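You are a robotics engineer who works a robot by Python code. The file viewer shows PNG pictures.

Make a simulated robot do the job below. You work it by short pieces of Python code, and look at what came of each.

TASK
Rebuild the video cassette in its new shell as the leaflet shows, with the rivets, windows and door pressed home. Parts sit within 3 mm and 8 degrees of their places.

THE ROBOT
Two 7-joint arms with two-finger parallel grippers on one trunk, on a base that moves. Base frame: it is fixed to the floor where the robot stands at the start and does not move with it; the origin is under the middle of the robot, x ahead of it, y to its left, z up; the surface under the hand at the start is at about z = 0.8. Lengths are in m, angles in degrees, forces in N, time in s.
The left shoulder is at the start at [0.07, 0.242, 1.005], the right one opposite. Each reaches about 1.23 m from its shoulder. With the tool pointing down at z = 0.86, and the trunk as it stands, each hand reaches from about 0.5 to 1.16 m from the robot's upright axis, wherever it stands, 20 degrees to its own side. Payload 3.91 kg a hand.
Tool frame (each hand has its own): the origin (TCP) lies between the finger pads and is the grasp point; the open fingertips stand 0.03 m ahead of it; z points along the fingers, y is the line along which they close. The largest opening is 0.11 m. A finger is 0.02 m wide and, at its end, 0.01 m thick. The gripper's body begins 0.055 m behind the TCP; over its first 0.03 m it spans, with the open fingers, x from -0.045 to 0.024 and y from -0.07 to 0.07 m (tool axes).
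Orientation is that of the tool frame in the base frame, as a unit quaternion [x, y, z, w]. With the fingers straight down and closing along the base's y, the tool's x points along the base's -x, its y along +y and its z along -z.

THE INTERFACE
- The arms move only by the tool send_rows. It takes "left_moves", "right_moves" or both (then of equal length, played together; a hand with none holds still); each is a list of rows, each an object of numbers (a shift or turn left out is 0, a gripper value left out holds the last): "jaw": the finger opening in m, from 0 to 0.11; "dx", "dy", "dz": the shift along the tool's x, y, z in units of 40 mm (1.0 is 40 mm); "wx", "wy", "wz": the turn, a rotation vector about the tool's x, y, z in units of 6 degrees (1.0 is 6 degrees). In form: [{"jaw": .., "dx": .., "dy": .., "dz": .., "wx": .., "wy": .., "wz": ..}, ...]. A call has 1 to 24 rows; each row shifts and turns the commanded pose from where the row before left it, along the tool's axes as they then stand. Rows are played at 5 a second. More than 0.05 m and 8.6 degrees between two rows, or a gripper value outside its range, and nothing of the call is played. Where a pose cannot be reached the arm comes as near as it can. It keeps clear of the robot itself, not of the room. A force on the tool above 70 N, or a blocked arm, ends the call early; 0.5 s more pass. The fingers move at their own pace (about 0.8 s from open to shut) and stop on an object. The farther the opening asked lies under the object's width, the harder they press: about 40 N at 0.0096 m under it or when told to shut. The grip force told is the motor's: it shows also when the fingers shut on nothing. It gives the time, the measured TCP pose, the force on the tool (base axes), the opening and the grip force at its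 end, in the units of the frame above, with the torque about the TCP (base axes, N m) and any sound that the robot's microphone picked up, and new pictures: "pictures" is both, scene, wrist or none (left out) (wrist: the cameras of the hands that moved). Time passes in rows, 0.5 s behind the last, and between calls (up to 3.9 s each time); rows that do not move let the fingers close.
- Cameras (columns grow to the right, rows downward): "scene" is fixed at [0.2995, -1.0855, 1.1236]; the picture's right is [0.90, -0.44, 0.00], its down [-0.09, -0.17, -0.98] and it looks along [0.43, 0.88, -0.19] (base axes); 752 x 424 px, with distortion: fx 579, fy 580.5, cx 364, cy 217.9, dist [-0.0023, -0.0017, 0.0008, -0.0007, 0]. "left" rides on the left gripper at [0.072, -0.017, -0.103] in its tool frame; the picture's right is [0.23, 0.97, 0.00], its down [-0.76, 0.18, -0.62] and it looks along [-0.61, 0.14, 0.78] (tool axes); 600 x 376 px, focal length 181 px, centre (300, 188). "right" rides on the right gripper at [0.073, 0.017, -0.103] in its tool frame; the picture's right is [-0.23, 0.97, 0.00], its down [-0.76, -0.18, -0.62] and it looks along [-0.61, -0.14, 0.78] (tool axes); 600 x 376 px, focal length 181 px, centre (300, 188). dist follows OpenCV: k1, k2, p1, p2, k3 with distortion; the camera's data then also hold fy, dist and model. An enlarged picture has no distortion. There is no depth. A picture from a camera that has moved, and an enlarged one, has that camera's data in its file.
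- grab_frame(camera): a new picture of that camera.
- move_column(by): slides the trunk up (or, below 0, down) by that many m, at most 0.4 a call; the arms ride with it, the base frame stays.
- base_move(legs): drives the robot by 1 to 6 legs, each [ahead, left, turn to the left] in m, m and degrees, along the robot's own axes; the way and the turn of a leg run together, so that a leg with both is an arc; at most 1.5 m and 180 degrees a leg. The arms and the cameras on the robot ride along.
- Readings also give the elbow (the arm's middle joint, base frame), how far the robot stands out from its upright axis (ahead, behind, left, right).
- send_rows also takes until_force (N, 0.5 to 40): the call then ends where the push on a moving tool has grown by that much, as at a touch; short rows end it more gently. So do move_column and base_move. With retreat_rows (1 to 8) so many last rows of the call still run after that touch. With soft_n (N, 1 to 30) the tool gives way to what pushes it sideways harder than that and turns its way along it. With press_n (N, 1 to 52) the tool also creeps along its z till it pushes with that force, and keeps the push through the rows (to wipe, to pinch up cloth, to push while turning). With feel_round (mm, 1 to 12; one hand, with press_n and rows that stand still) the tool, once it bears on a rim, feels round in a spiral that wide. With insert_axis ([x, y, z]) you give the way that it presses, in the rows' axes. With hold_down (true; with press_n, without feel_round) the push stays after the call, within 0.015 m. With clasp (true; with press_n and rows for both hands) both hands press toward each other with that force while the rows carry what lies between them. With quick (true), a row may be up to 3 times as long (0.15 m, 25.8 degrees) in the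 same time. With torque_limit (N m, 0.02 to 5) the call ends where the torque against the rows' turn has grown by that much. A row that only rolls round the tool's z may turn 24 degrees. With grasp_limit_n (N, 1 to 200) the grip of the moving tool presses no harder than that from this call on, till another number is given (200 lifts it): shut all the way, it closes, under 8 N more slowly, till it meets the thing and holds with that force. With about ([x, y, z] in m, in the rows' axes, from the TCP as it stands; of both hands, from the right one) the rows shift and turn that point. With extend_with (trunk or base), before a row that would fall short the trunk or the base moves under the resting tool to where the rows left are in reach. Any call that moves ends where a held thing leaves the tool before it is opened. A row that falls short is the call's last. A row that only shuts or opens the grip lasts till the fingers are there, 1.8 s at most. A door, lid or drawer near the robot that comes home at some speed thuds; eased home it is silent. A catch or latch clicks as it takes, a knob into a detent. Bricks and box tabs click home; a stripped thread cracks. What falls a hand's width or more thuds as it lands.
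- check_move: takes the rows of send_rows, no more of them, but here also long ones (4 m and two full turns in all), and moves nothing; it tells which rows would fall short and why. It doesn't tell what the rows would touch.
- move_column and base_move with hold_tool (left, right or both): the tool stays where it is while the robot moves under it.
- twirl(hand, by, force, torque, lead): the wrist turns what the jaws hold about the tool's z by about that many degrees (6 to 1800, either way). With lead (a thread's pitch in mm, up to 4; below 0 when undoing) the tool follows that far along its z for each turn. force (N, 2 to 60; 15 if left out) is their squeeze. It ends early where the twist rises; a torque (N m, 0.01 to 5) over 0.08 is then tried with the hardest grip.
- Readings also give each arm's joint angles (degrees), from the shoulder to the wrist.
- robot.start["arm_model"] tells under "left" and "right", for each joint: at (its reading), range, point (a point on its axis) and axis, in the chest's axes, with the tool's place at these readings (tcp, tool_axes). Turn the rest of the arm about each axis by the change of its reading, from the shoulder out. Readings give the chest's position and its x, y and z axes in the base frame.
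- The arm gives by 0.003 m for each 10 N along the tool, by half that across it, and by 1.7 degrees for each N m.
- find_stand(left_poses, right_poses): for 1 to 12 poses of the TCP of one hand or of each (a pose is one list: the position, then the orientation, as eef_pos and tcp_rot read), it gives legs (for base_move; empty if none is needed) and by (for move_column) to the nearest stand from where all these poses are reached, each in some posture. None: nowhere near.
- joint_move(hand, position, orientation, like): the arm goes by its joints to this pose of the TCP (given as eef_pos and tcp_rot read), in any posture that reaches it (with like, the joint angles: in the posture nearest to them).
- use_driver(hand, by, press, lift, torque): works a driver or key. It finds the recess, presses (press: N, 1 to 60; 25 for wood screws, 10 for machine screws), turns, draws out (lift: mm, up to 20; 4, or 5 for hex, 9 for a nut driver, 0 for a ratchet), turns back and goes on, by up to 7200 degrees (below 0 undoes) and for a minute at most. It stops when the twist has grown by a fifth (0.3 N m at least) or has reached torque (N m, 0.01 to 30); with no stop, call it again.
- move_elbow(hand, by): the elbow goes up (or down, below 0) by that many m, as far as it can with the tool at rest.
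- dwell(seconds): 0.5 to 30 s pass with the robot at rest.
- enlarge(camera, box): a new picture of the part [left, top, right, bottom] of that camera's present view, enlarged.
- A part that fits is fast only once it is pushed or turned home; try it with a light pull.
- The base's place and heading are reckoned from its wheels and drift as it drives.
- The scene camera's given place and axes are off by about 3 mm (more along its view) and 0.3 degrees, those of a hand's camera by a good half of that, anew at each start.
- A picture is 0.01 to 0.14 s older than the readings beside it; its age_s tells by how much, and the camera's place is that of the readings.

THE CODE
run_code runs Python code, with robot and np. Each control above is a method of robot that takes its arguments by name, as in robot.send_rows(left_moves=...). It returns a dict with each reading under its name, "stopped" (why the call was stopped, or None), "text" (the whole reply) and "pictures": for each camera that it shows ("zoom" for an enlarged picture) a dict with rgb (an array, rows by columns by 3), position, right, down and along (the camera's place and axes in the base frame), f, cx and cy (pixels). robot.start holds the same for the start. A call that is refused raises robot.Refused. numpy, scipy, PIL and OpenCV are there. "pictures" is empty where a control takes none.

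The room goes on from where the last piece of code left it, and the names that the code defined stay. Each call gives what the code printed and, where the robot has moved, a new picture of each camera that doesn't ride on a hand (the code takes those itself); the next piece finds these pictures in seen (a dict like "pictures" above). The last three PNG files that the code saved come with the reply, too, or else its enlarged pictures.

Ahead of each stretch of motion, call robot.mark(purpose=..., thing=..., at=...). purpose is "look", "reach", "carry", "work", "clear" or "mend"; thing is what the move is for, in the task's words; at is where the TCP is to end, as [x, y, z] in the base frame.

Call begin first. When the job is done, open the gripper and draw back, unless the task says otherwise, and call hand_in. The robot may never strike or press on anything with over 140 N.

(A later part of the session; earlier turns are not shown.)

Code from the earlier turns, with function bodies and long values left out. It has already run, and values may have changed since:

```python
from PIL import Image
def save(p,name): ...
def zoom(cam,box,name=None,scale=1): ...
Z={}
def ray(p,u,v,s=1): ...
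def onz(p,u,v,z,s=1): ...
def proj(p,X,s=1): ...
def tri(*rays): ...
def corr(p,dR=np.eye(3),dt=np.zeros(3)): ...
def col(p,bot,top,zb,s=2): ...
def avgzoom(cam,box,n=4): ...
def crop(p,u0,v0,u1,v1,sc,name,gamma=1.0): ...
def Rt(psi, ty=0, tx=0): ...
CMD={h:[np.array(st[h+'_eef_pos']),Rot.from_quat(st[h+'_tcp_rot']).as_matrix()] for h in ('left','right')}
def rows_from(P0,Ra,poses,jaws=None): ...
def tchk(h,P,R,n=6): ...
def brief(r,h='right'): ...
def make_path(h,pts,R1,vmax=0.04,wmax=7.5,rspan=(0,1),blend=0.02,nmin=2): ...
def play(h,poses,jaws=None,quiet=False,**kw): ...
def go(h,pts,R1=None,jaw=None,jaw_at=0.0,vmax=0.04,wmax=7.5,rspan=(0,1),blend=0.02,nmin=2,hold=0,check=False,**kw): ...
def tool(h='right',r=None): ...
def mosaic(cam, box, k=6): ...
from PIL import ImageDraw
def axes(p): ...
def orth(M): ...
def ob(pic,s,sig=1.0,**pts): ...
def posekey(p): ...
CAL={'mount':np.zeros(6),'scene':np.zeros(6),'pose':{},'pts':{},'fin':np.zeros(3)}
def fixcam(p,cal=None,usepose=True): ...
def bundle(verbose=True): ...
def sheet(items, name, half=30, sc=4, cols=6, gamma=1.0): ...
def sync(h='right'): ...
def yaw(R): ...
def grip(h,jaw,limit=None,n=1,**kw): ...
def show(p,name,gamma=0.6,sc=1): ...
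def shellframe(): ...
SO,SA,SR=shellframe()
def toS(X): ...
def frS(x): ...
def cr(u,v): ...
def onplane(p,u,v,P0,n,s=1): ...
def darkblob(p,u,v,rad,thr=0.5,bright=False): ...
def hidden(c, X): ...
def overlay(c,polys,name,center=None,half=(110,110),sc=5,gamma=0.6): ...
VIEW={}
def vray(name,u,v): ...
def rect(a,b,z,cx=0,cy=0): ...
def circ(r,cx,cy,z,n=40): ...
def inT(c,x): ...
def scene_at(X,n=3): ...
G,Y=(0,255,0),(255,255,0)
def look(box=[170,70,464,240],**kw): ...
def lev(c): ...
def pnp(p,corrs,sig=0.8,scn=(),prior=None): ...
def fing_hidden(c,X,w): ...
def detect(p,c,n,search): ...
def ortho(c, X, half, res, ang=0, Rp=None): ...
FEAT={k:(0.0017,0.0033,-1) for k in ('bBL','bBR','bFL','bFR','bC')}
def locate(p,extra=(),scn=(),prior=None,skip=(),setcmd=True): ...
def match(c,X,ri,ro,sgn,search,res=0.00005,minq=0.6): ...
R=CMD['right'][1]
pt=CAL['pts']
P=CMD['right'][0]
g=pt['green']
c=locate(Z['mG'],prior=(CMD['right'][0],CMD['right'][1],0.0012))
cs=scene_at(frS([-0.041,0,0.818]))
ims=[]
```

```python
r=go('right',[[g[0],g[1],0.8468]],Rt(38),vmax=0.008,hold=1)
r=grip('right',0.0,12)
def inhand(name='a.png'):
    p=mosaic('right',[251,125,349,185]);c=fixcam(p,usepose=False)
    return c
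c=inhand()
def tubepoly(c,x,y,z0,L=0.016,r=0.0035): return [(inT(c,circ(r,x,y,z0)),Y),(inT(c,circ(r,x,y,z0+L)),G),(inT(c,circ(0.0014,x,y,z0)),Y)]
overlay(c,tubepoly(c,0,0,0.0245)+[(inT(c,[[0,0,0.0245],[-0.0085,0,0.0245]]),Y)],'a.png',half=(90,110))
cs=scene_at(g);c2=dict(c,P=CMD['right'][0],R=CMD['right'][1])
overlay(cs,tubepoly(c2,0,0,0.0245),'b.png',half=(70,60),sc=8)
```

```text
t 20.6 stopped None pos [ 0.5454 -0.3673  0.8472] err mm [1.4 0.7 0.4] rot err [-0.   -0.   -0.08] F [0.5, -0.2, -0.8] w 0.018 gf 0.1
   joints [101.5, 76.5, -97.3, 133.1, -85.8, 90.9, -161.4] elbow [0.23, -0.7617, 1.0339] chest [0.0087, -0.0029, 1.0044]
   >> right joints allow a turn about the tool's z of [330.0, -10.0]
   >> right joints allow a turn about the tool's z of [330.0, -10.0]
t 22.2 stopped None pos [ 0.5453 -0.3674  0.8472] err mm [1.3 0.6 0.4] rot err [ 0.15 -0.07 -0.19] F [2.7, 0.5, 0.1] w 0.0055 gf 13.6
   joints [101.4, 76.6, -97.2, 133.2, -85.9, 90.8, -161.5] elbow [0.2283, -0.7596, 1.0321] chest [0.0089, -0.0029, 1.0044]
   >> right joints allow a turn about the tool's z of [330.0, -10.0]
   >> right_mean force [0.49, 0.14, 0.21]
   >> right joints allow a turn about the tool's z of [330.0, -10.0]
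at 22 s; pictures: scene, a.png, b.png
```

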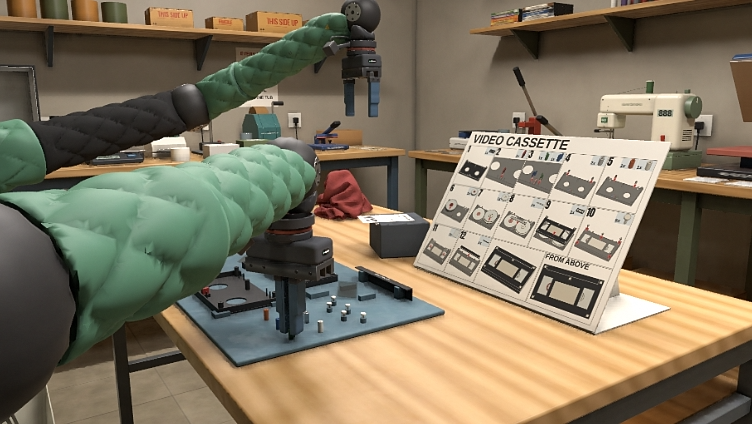

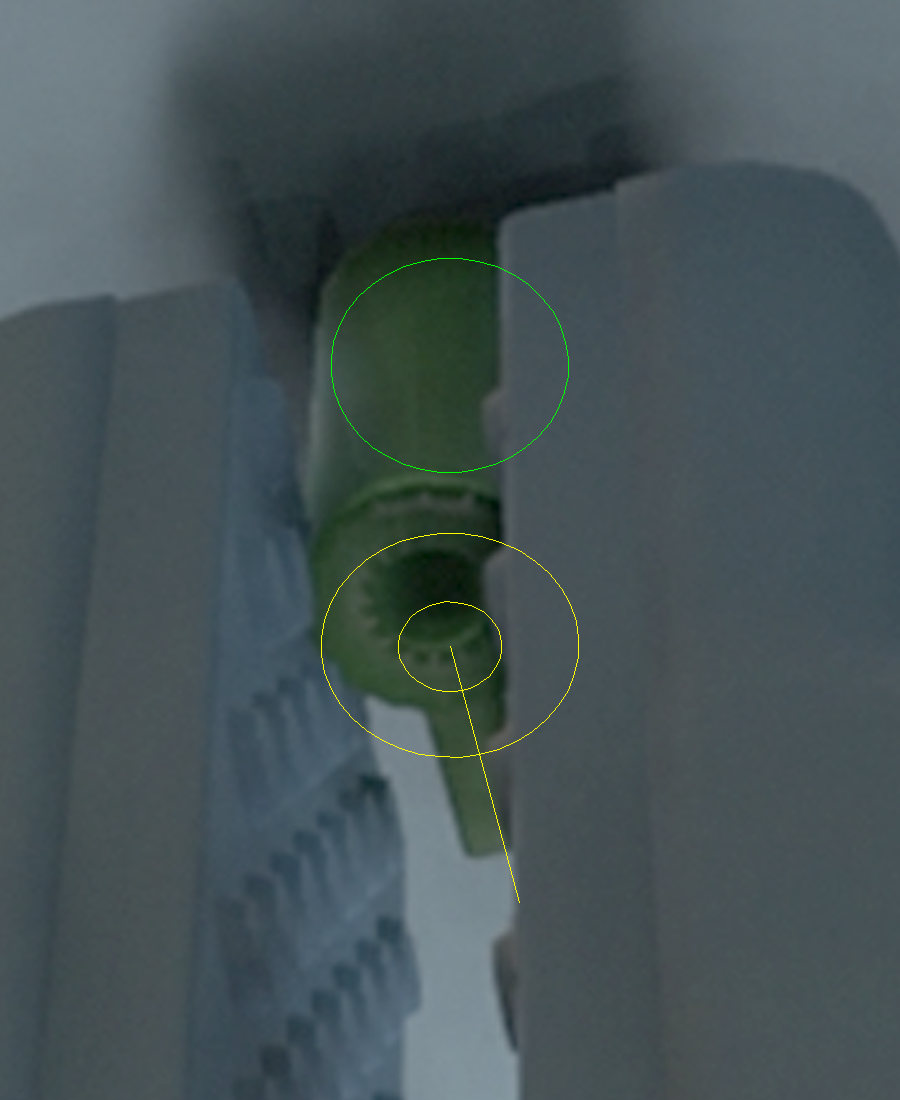

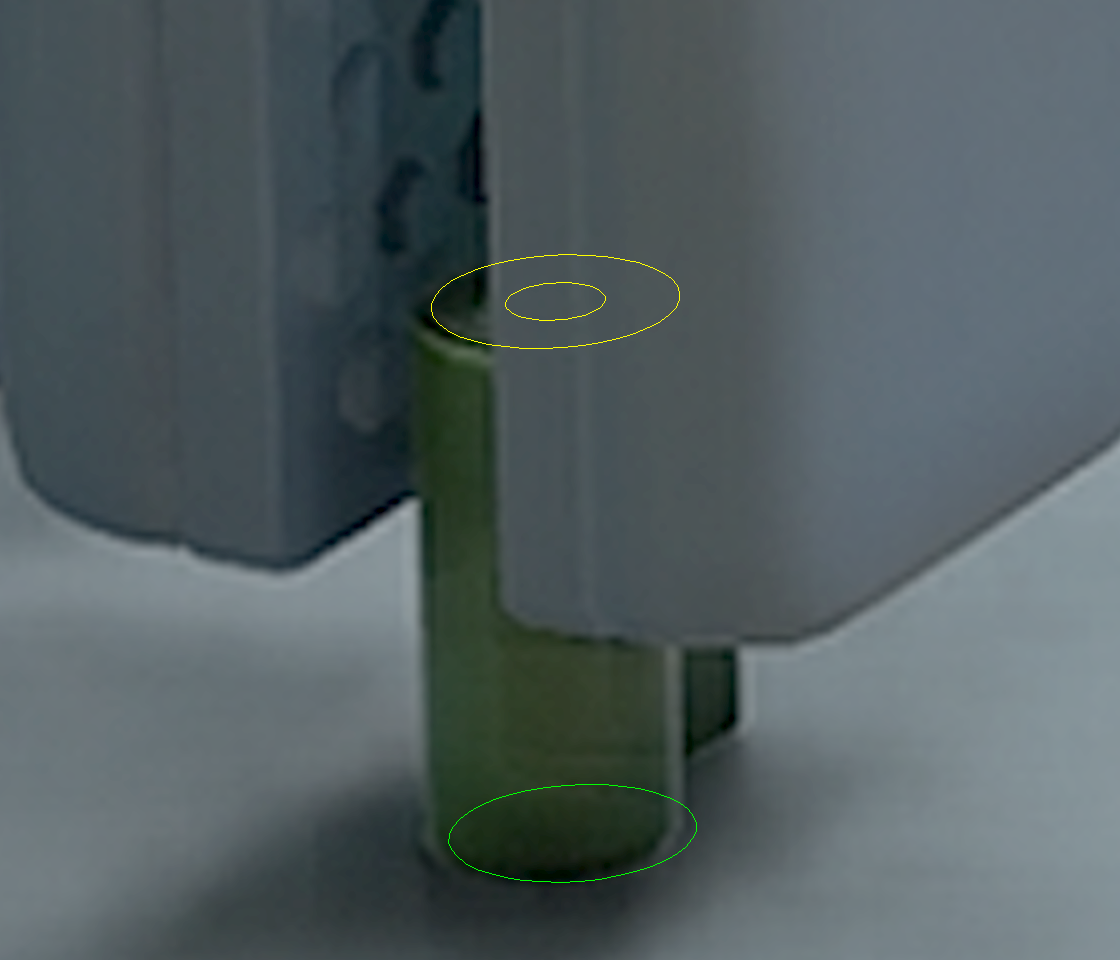

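```python
def vtool(name,u,v,z):
    c=VIEW[name][0];o,d=vray(name,u,v);n=c['R'][:,2]
    X=o+d*((c['P']+z*n-o)@n)/(d@n);return c['R'].T@(X-c['P'])
top=vtool('a.png',438,600,0.0247);bot=vtool('a.png',440,327,0.0407);tip=vtool('a.png',497,850,0.0247);print(top*1000,bot*1000,tip*1000)
OFF=np.array([bot[0],0,0.0407])
robot.mark(purpose='carry',thing='green pawl',at=[0.473,-0.156,0.856])
P=CMD['right'][0];Rg=Rt(38);T=pt['pBR']+[0.0003,0,0.004]-Rg@OFF
r=go('right',[[P[0],P[1],0.885],[T[0],T[1],0.885],T],Rg,blend=0.018,hold=1)
for k in ('green',): FEAT.pop(k)
Z['mH']=mosaic('right',[110,60,500,240]);show(Z['mH'],'c.png',0.7,0.7)
c=locate(Z['mH'],prior=(CMD['right'][0],CMD['right'][1],0.0012))
def tubecheck(c,off,pin,L=0.016):
    cs=scene_at(pin)
    pl=tubepoly(c,off[0],off[1],off[2]-L)+[(pin,(255,0,255)),(np.array([pin,pin-[0,0,0.014]]),(255,0,255))]
    overlay(c,pl,'a.png',half=(90,100));overlay(cs,pl,'b.png',half=(60,55),sc=8)
    print('tube bottom - pin (shell axes) mm',((inT(c,off)-pin)@SR*1000).round(2))
tubecheck(c,OFF,pt['pBR'])
```

```text
[ 1.3806 -0.0134 24.7   ] [ 1.2252 -0.0052 40.7   ] [-6.7727 -0.2419 24.7   ]
t 24.4 stopped None pos [ 0.475  -0.1561  0.8676] err mm [ 1.4 -0.1 -0.1] rot err [ 0.11  0.04 -0.19] F [-0.1, 0.4, 0.6] w 0.0056 gf 13.4
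   joints [103.0, 53.0, -94.8, 142.3, -81.3, 87.3, -129.2] elbow [0.4157, -0.6533, 1.0807] chest [0.0099, -0.0004, 1.0028]
   >> right joints allow a turn about the tool's z of [300.0, -40.0]
   >> right joints allow a turn about the tool's z of [300.0, -40.0]
['bBL', 'bBR', 'bFR', 'pBL', 'orange', 'steel1'] pnp n 6 dP [ 0.74 -1.69  0.12] sd [0.11 0.13 0.12] dR [ 0.09 -0.13  0.03] res [-0.1  0.2 -0.3 -1.1 -1.4 -1.   0.2  0.2  1.1  1.5 -0.1  0.3]
true TCP in shell [-40.97 -13.04 866.85] vs cmd [ 1.15 -0.16 -0.86] yaw 38.0 zaxis [-0.0013  0.0007 -1.    ]
tube bottom - pin (shell axes) mm [ 1.4  -0.16  3.14]
at 24 s; pictures: scene, c.png, a.png, b.png
```

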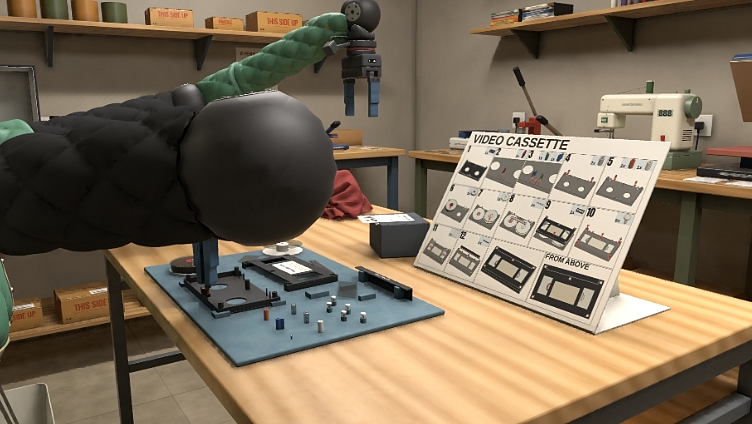

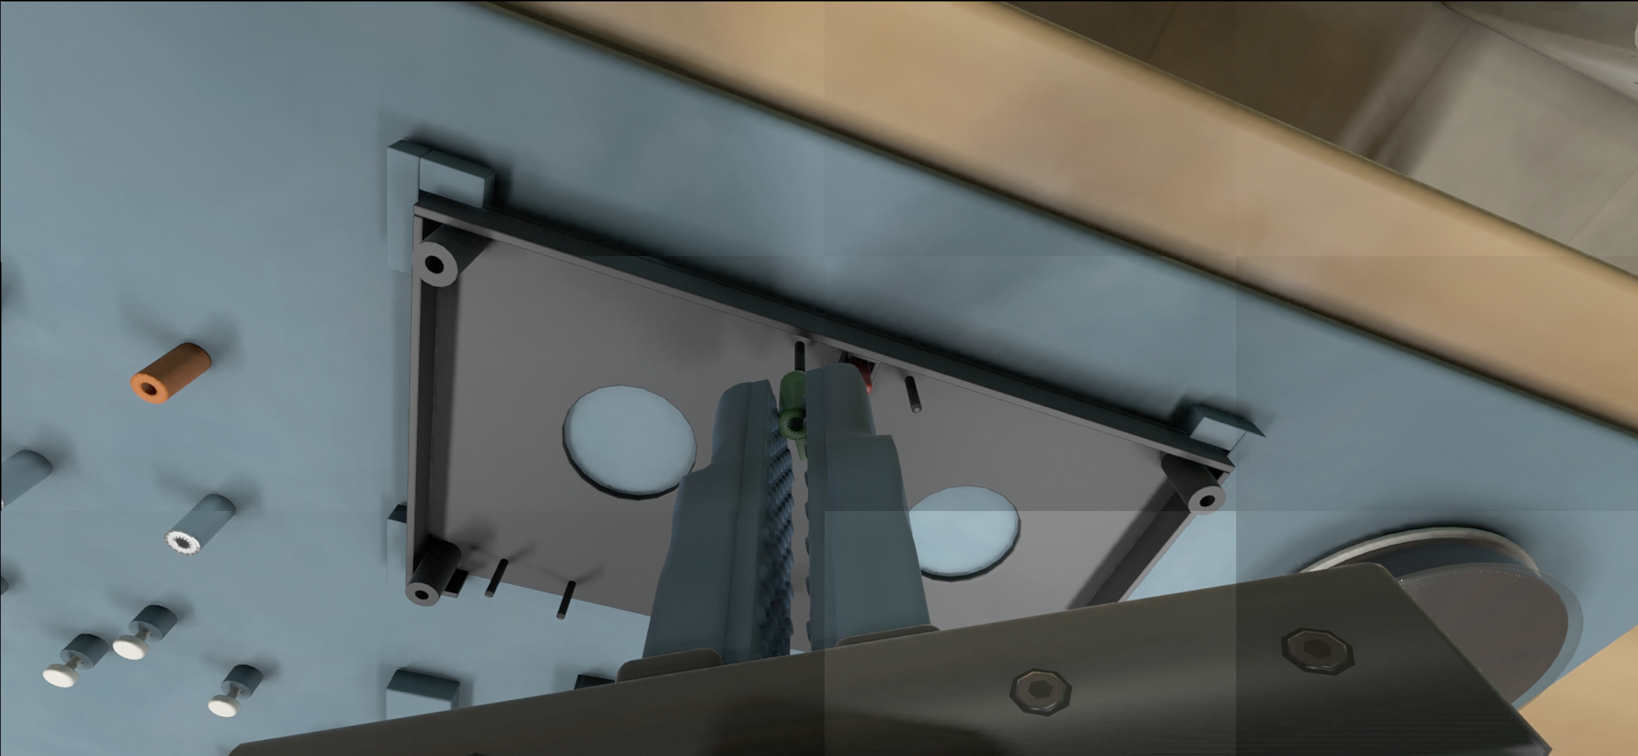

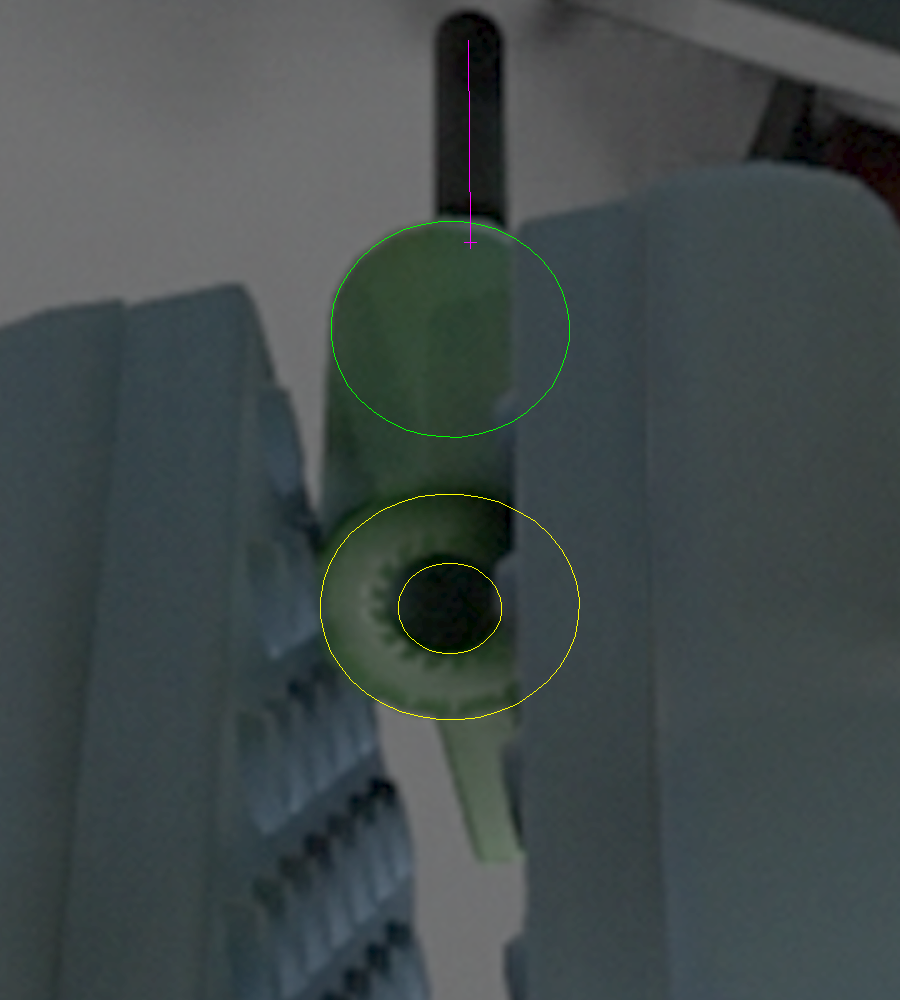

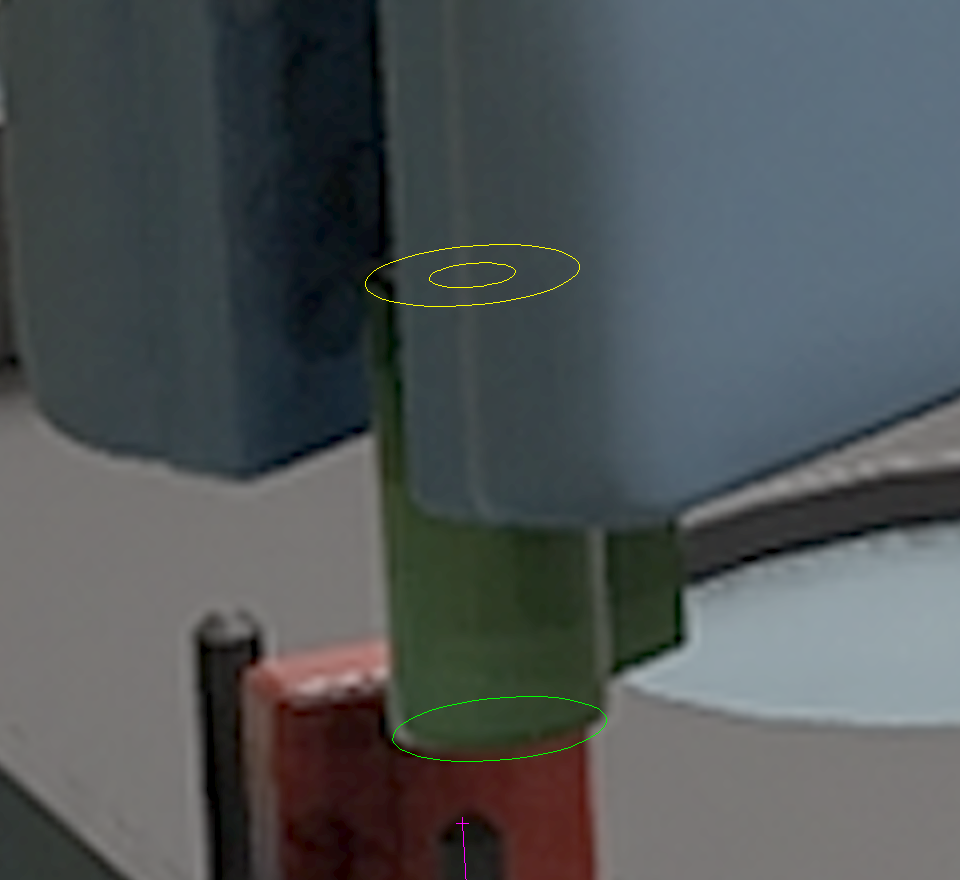

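```python
SHELLF=['bBL','bBR','bFL','bFR','bC','pBL','pBR','pFL1','pFL2','pFR1','pFR2']
def loc_shell(p,**kw): return locate(p,skip=[k for k in FEAT if k not in SHELLF]+list(kw.pop('skip',[])),**kw)
c=loc_shell(Z['mH'])
print('tube bottom - pin',((inT(c,OFF)-pt['pBR'])@SR*1000).round(2))
def insert_tube(pin,off,zend,uf=5):
    R=CMD['right'][1];T=pin-R@off
    P=CMD['right'][0];z1=pin[2]+0.0012+off[2]
    ps=[np.r_[(P[:2]+T[:2]*2)/3,(P[2]*2+z1)/3],np.r_[T[:2],(P[2]+2*z1)/3],np.r_[T[:2],z1]]
    n=int(np.ceil((z1-zend)/0.002))
    ps+=[np.r_[T[:2],z] for z in np.linspace(z1,zend,n+1)[1:]]
    ps+=[ps[-1]]*2
    return play('right',[(q,R) for q in ps],until_force=uf)
r=insert_tube(pt['pBR'],OFF,0.8565)
Z['mI']=mosaic('right',[110,60,500,240]);c=loc_shell(Z['mI']);tubecheck(c,OFF,pt['pBR'])
```

```text
['bBL', 'bBR', 'bFR', 'pBL'] pnp n 4 dP [ 0.69 -1.58  0.26] sd [0.12 0.16 0.14] dR [-0.04 -0.03 -0.09] res [ 0.2 -0.2  0.1  0.1 -0.3 -0.2 -0.3  0.3]
true TCP in shell [-41.   -12.92 866.99] vs cmd [-0.04  0.12  0.14] yaw 37.87 zaxis [-0.0031 -0.0015 -1.    ]
tube bottom - pin [ 1.28 -0.12  3.28]
t 26.6 stopped None pos [ 0.4728 -0.1544  0.8563] err mm [-0.7  1.5 -0.2] rot err [ 0.08 -0.18 -0.06] F [0.4, -0.6, 0.5] w 0.0056 gf 13.8
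   joints [103.0, 52.9, -96.2, 142.6, -82.5, 86.4, -128.9] elbow [0.4181, -0.6516, 1.0814] chest [0.0093, -0.0017, 1.002]
   >> right joints allow a turn about the tool's z of [300.0, -40.0]
   >> right_mean force [0.05, -0.18, 0.12]
   >> right joints allow a turn about the tool's z of [300.0, -40.0]
['bBL', 'bBR', 'bFR', 'pBL'] pnp n 4 dP [ 0.89 -0.37 -0.51] sd [0.1  0.14 0.13] dR [-0.04 -0.02 -0.03] res [ 0.1 -0.2  0.3  0.2 -0.3 -0.2 -0.3  0.2]
true TCP in shell [-42.51 -12.31 856.28] vs cmd [-0.23  0.49 -0.22] yaw 37.87 zaxis [-0.0024 -0.0013 -1.    ]
tube bottom - pin (shell axes) mm [-0.2   0.49 -7.42]
at 27 s; pictures: scene, a.png, b.png
```

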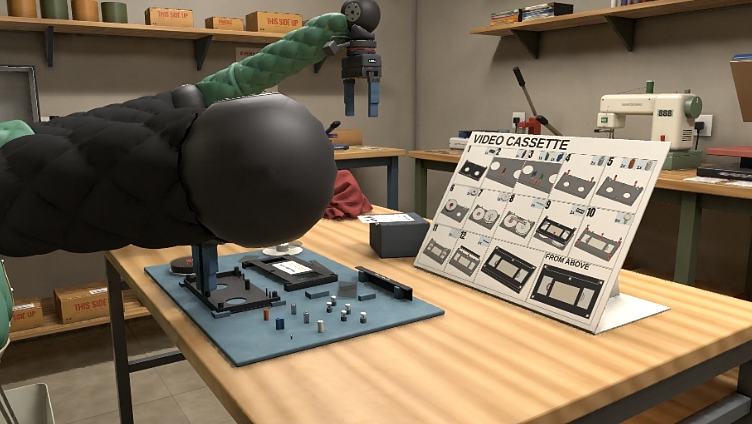

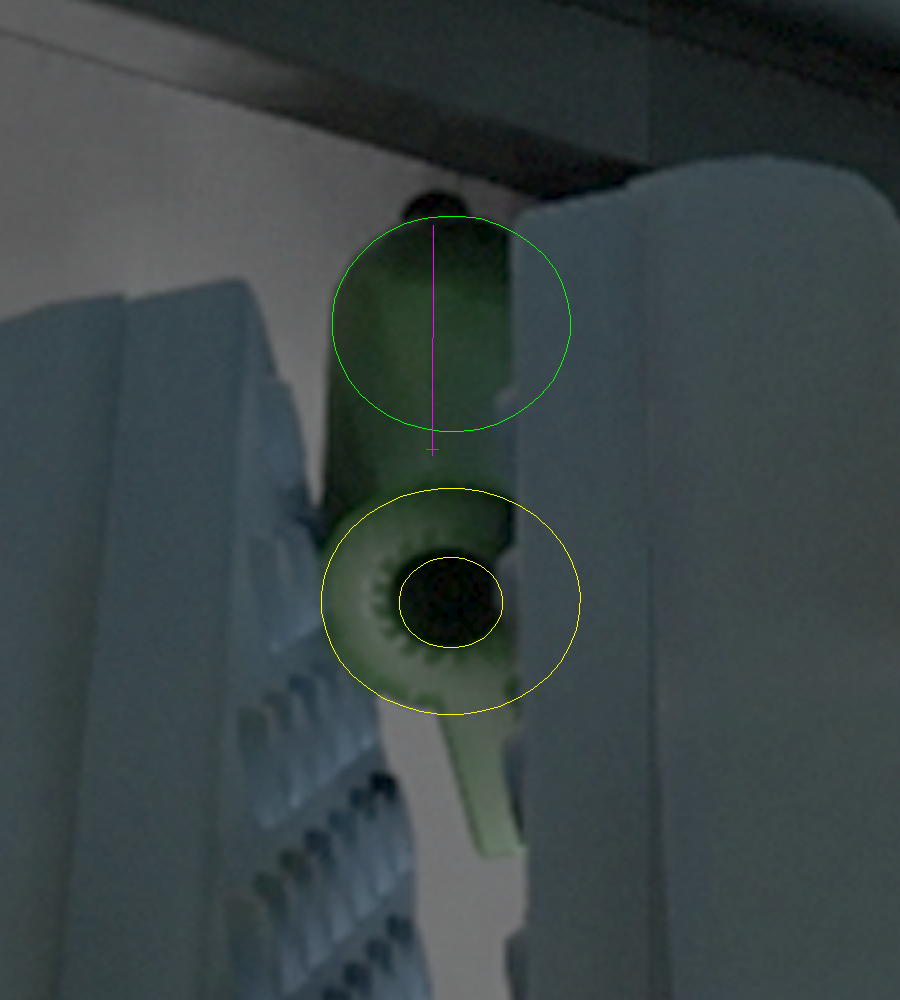

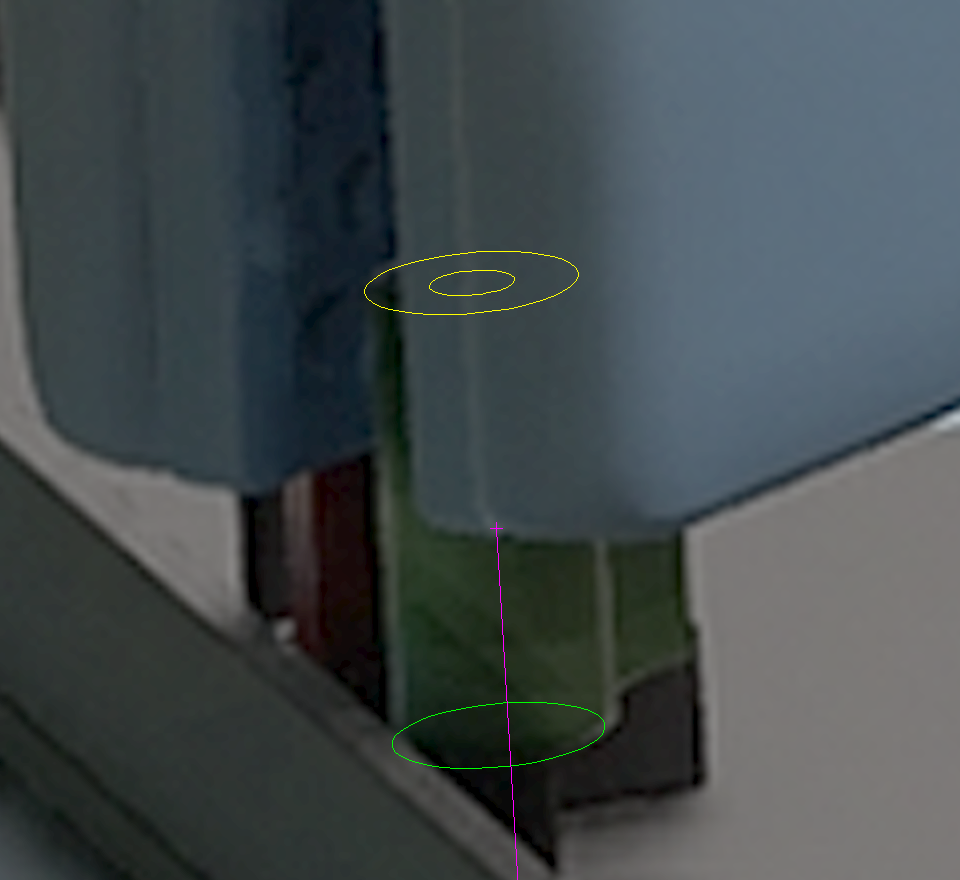

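```python
robot.mark(purpose='clear',thing='green pawl',at=list(CMD['right'][0]))
r=grip('right',0.012)
b=pt['blue'];P=CMD['right'][0]
robot.mark(purpose='reach',thing='blue pawl',at=[b[0],b[1],0.8468])
r=go('right',[[P[0],P[1],0.882],[b[0]+0.001,b[1]+0.001,0.882],[b[0]+0.001,b[1]+0.001,0.864]],Rt(-26),jaw=0.018,jaw_at=0.12,rspan=(0.1,0.92),blend=0.018,hold=1)
Z['mJ']=mosaic('right',[200,0,560,230]);show(Z['mJ'],'a.png',0.8,0.7)
c=locate(Z['mJ'],prior=(CMD['right'][0],CMD['right'][1],0.0012),skip=SHELLF)
cs=scene_at(frS([-0.041,0,0.818]))
overlay(cs,[(circ(0.0035,*pt['pBR'][:2],0.825),Y)],'b.png',half=(70,60),sc=8)
```

```text
t 29.0 stopped None pos [ 0.474  -0.1554  0.8578] err mm [0.8 0.1 1.5] rot err [ 0.15 -0.36  0.2 ] F [0.4, -0.5, 0.2] w 0.0122 gf 0.1
   joints [102.9, 52.8, -96.1, 142.6, -82.6, 86.4, -128.8] elbow [0.4177, -0.6529, 1.0793] chest [0.0093, -0.0016, 1.002]
   >> right joints allow a turn about the tool's z of [300.0, -40.0]
   >> right_mean force [0.2, 0.04, 0.15]
   >> right joints allow a turn about the tool's z of [300.0, -40.0]
t 32.6 stopped None pos [ 0.5407 -0.3214  0.8636] err mm [ 0.3  2.8 -0.4] rot err [-0.03 -0.11 -0.02] F [-0.3, -0.4, 1.0] w 0.0181 gf 0.0
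   joints [103.0, 72.1, -97.6, 134.9, -84.5, 90.4, -91.5] elbow [0.2683, -0.7484, 1.0537] chest [0.0098, -0.0023, 1.0105]
   >> right joints allow a turn about the tool's z of [260.0, -80.0]
   >> right joints allow a turn about the tool's z of [260.0, -80.0]
['orange', 'blue', 'white', 'steel1'] pnp n 4 dP [-1.2  -0.09  0.24] sd [0.15 0.12 0.27] dR [ 0.05  0.06 -0.07] res [ 0.6 -0.  -1.  -0.   0.1 -0.2  0.1  0.1]
true TCP in shell [   6.41 -185.4   864.04] vs cmd [0.42 1.9  0.04] yaw -26.06 zaxis [-0.0001  0.0021 -1.    ]
at 33 s; pictures: scene, a.png, b.png
```

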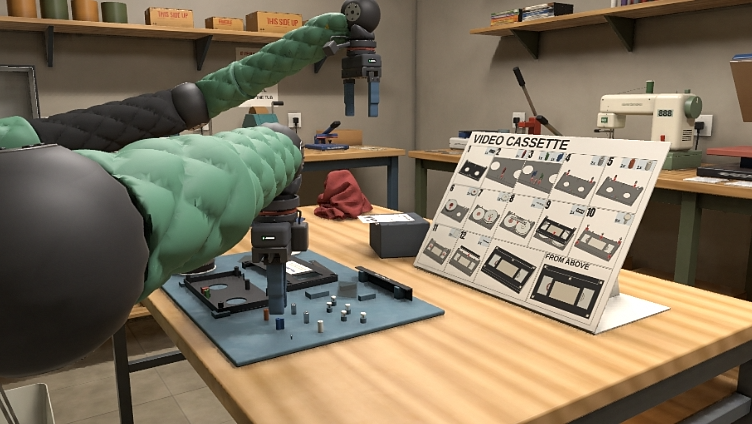

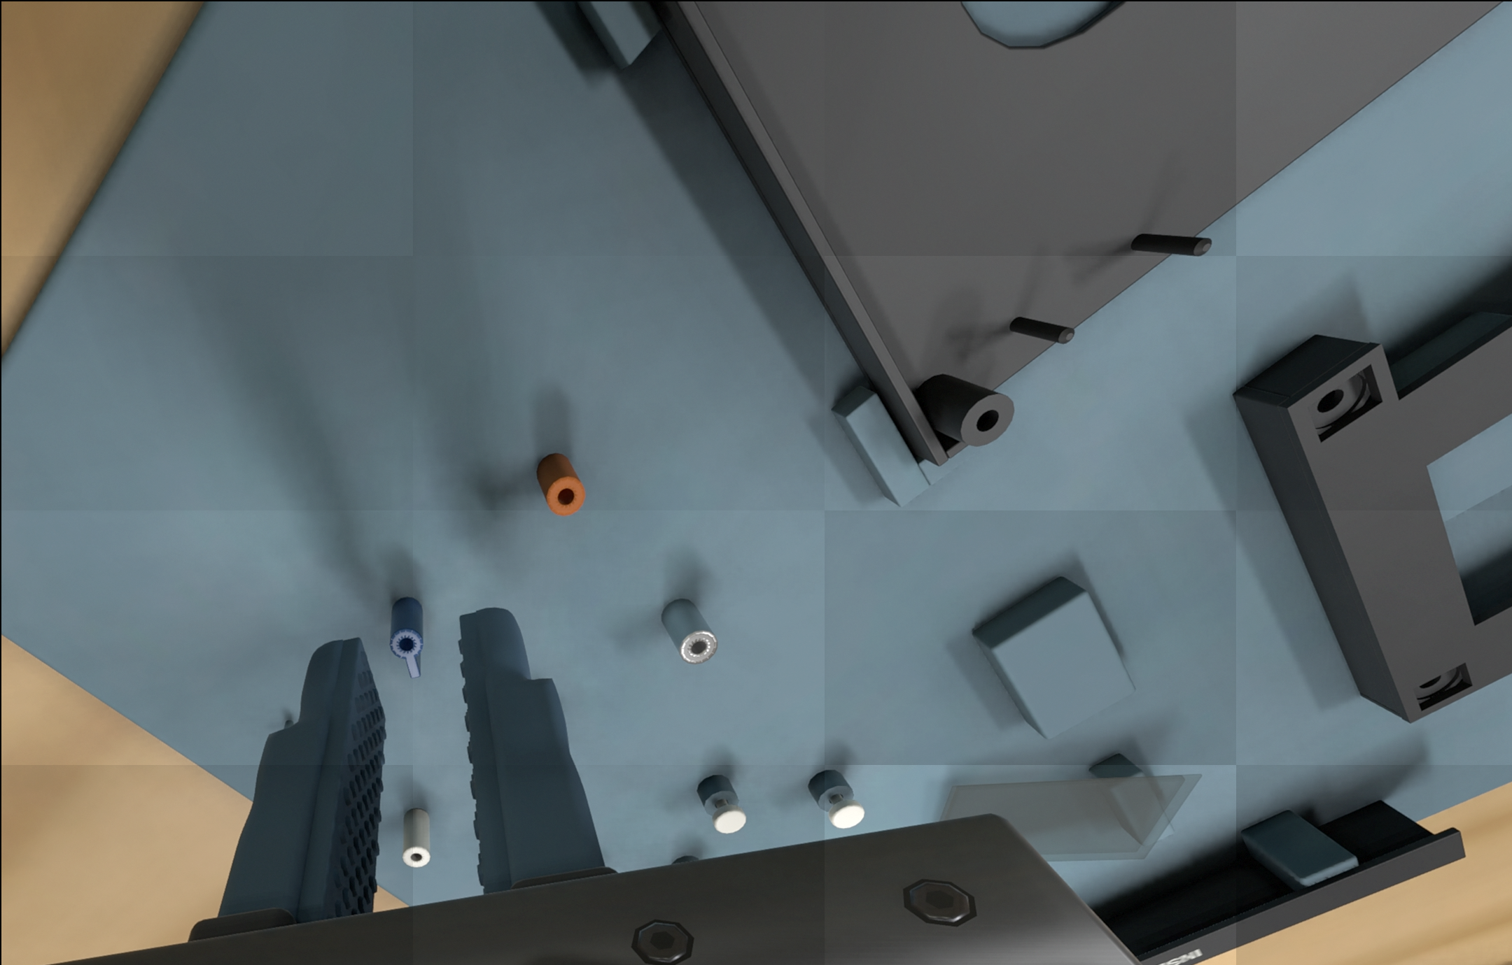

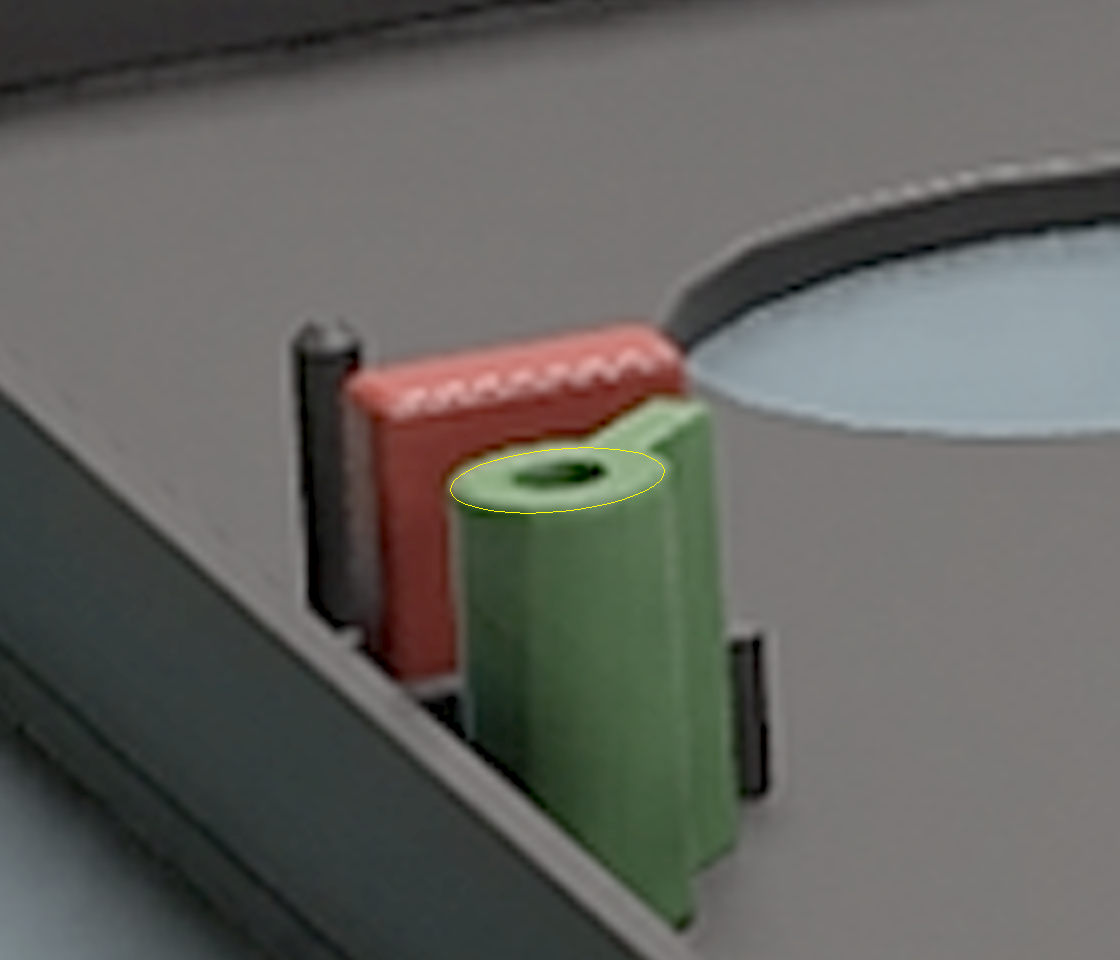

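```python
def pick_tube(n,psi,z=0.8468,lim=12):
    b=pt[n]
    r=go('right',[[b[0],b[1],z]],Rt(psi),vmax=0.008,hold=1,quiet=True)
    r=grip('right',0.0,lim)
    c=inhand();FEAT.pop(n,None)
    z0=z+0.0002-b[2]
    best=None
    m=match(dict(c),inT(c,[0,0,z0]),0.0014,0.0022,-1,0.003,minq=0.3)
    top=c['R'].T@(m[0]-c['P']) if m else np.array([0,0,z0]);print('top',top*1000,m and m[1])
    overlay(c,tubepoly(c,top[0],top[1],z0)+[(inT(c,[[top[0],top[1],z0],[top[0]-0.0085,top[1],z0]]),Y)],'a.png',half=(90,110))
    return np.array([top[0],top[1],z0+0.016])
OFF=pick_tube('blue',-26)
```

```text
t 35.1 stopped None pos [ 0.5396 -0.3266  0.8485] err mm [ 0.2 -1.4  1.7] rot err [-0.1  -0.45 -0.02] F [1.0, 3.1, 1.5] w 0.0056 gf 25.1
   joints [101.4, 72.7, -98.1, 135.2, -86.5, 89.2, -91.8] elbow [0.2664, -0.7479, 1.0456] chest [0.0098, -0.0021, 1.0106]
   >> right joints allow a turn about the tool's z of [260.0, -80.0]
   >> right_mean force [0.19, 0.39, 0.24]
   >> right joints allow a turn about the tool's z of [260.0, -80.0]
top [ 0.0718 -0.1305 24.6903] 0.72145975
at 35 s; pictures: scene, a.png
```

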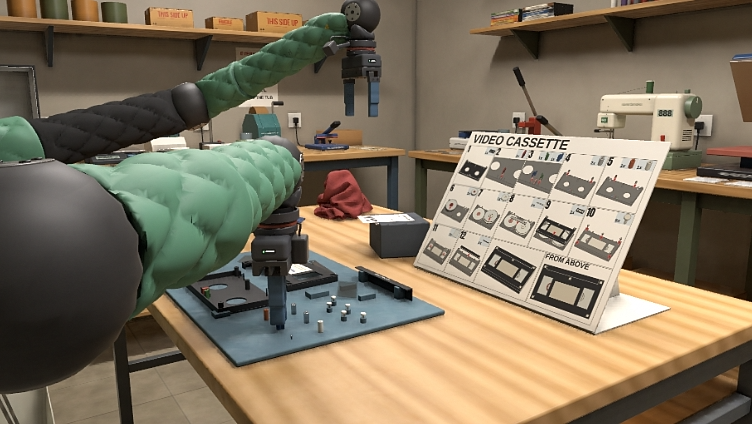

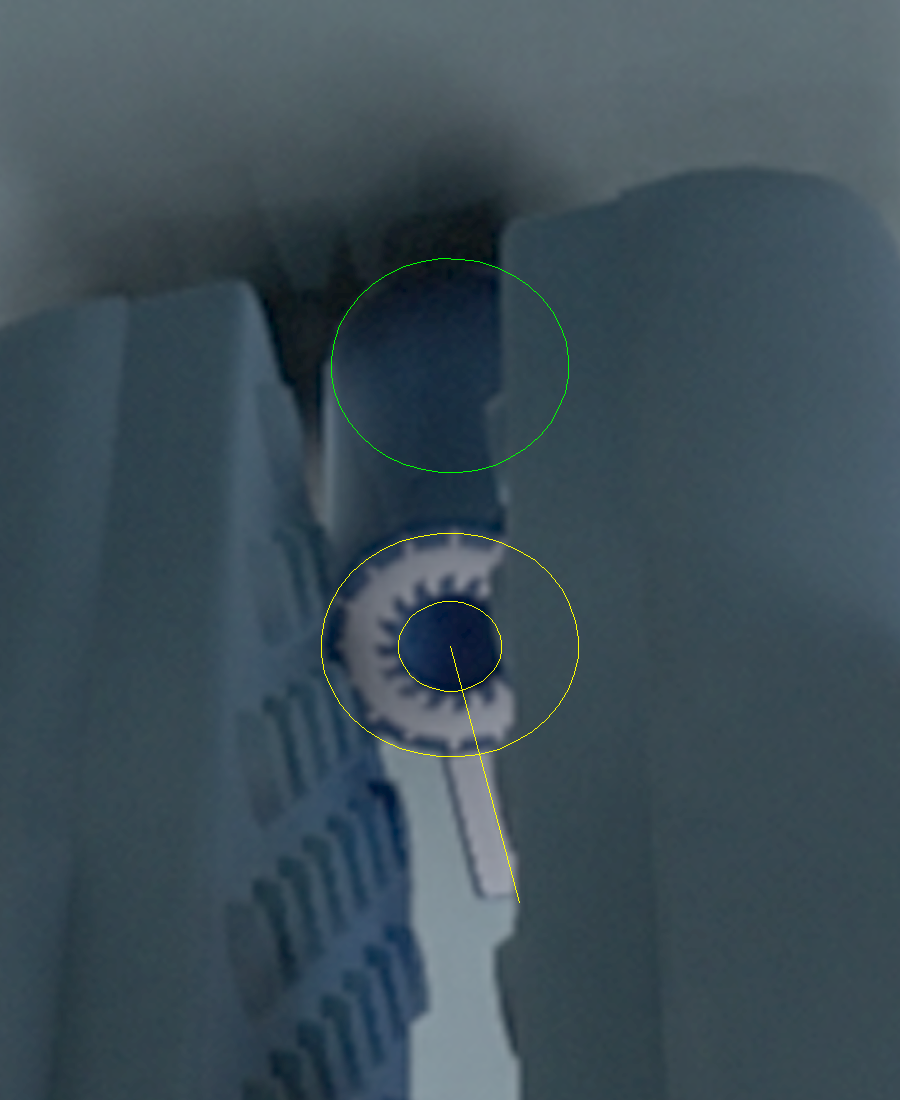

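```python
def carry_tube(pin,psi,off,zc=0.885,bias=(0,0,0),box=[110,60,500,240],skip=()):
    P=CMD['right'][0];Rg=Rt(psi);T=pin+[0,0,0.0042]-Rg@off+np.array(bias)
    r=go('right',[[P[0],P[1],zc],[T[0],T[1],zc],T],Rg,blend=0.018,rspan=(0.12,0.9),hold=1)
    p=mosaic('right',box);show(p,'c.png',0.7,0.7)
    c=loc_shell(p,prior=(CMD['right'][0],CMD['right'][1],0.0015),skip=skip)
    tubecheck(c,off,pin);return p,c
FEAT.pop('pBR')
robot.mark(purpose='carry',thing='blue pawl',at=[0.4695,-0.1298,0.8565])
Z['mK'],c=carry_tube(pt['pBL'],-24,OFF,skip=['pBL'])
```

```text
t 37.4 stopped None pos [ 0.4688 -0.1316  0.8688] err mm [-0.8 -1.9  0.9] rot err [ 0.11 -0.02  0.23] F [-0.7, 1.3, 0.5] w 0.0061 gf 13.7
   joints [103.4, 49.6, -95.0, 142.3, -81.2, 86.4, -64.0] elbow [0.4379, -0.6301, 1.0886] chest [0.0093, -0.0012, 1.0032]
   >> right joints allow a turn about the tool's z of [240.0, -100.0]
   >> right joints allow a turn about the tool's z of [240.0, -100.0]
['bBL', 'bBR', 'bFL'] pnp n 3 dP [-0.36 -0.48 -0.23] sd [0.12 0.15 0.19] dR [-0.02 -0.01 -0.09] res [-0.2  0.2 -0.1 -0.2  0.1 -0.1]
true TCP in shell [-44.66  11.87 866.49] vs cmd [-1.38 -1.79 -1.4 ] yaw -23.88 zaxis [-0.0012  0.0019 -1.    ]
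tube bottom - pin (shell axes) mm [-1.42 -1.71  2.8 ]
at 37 s; pictures: scene, c.png, a.png, b.png
```

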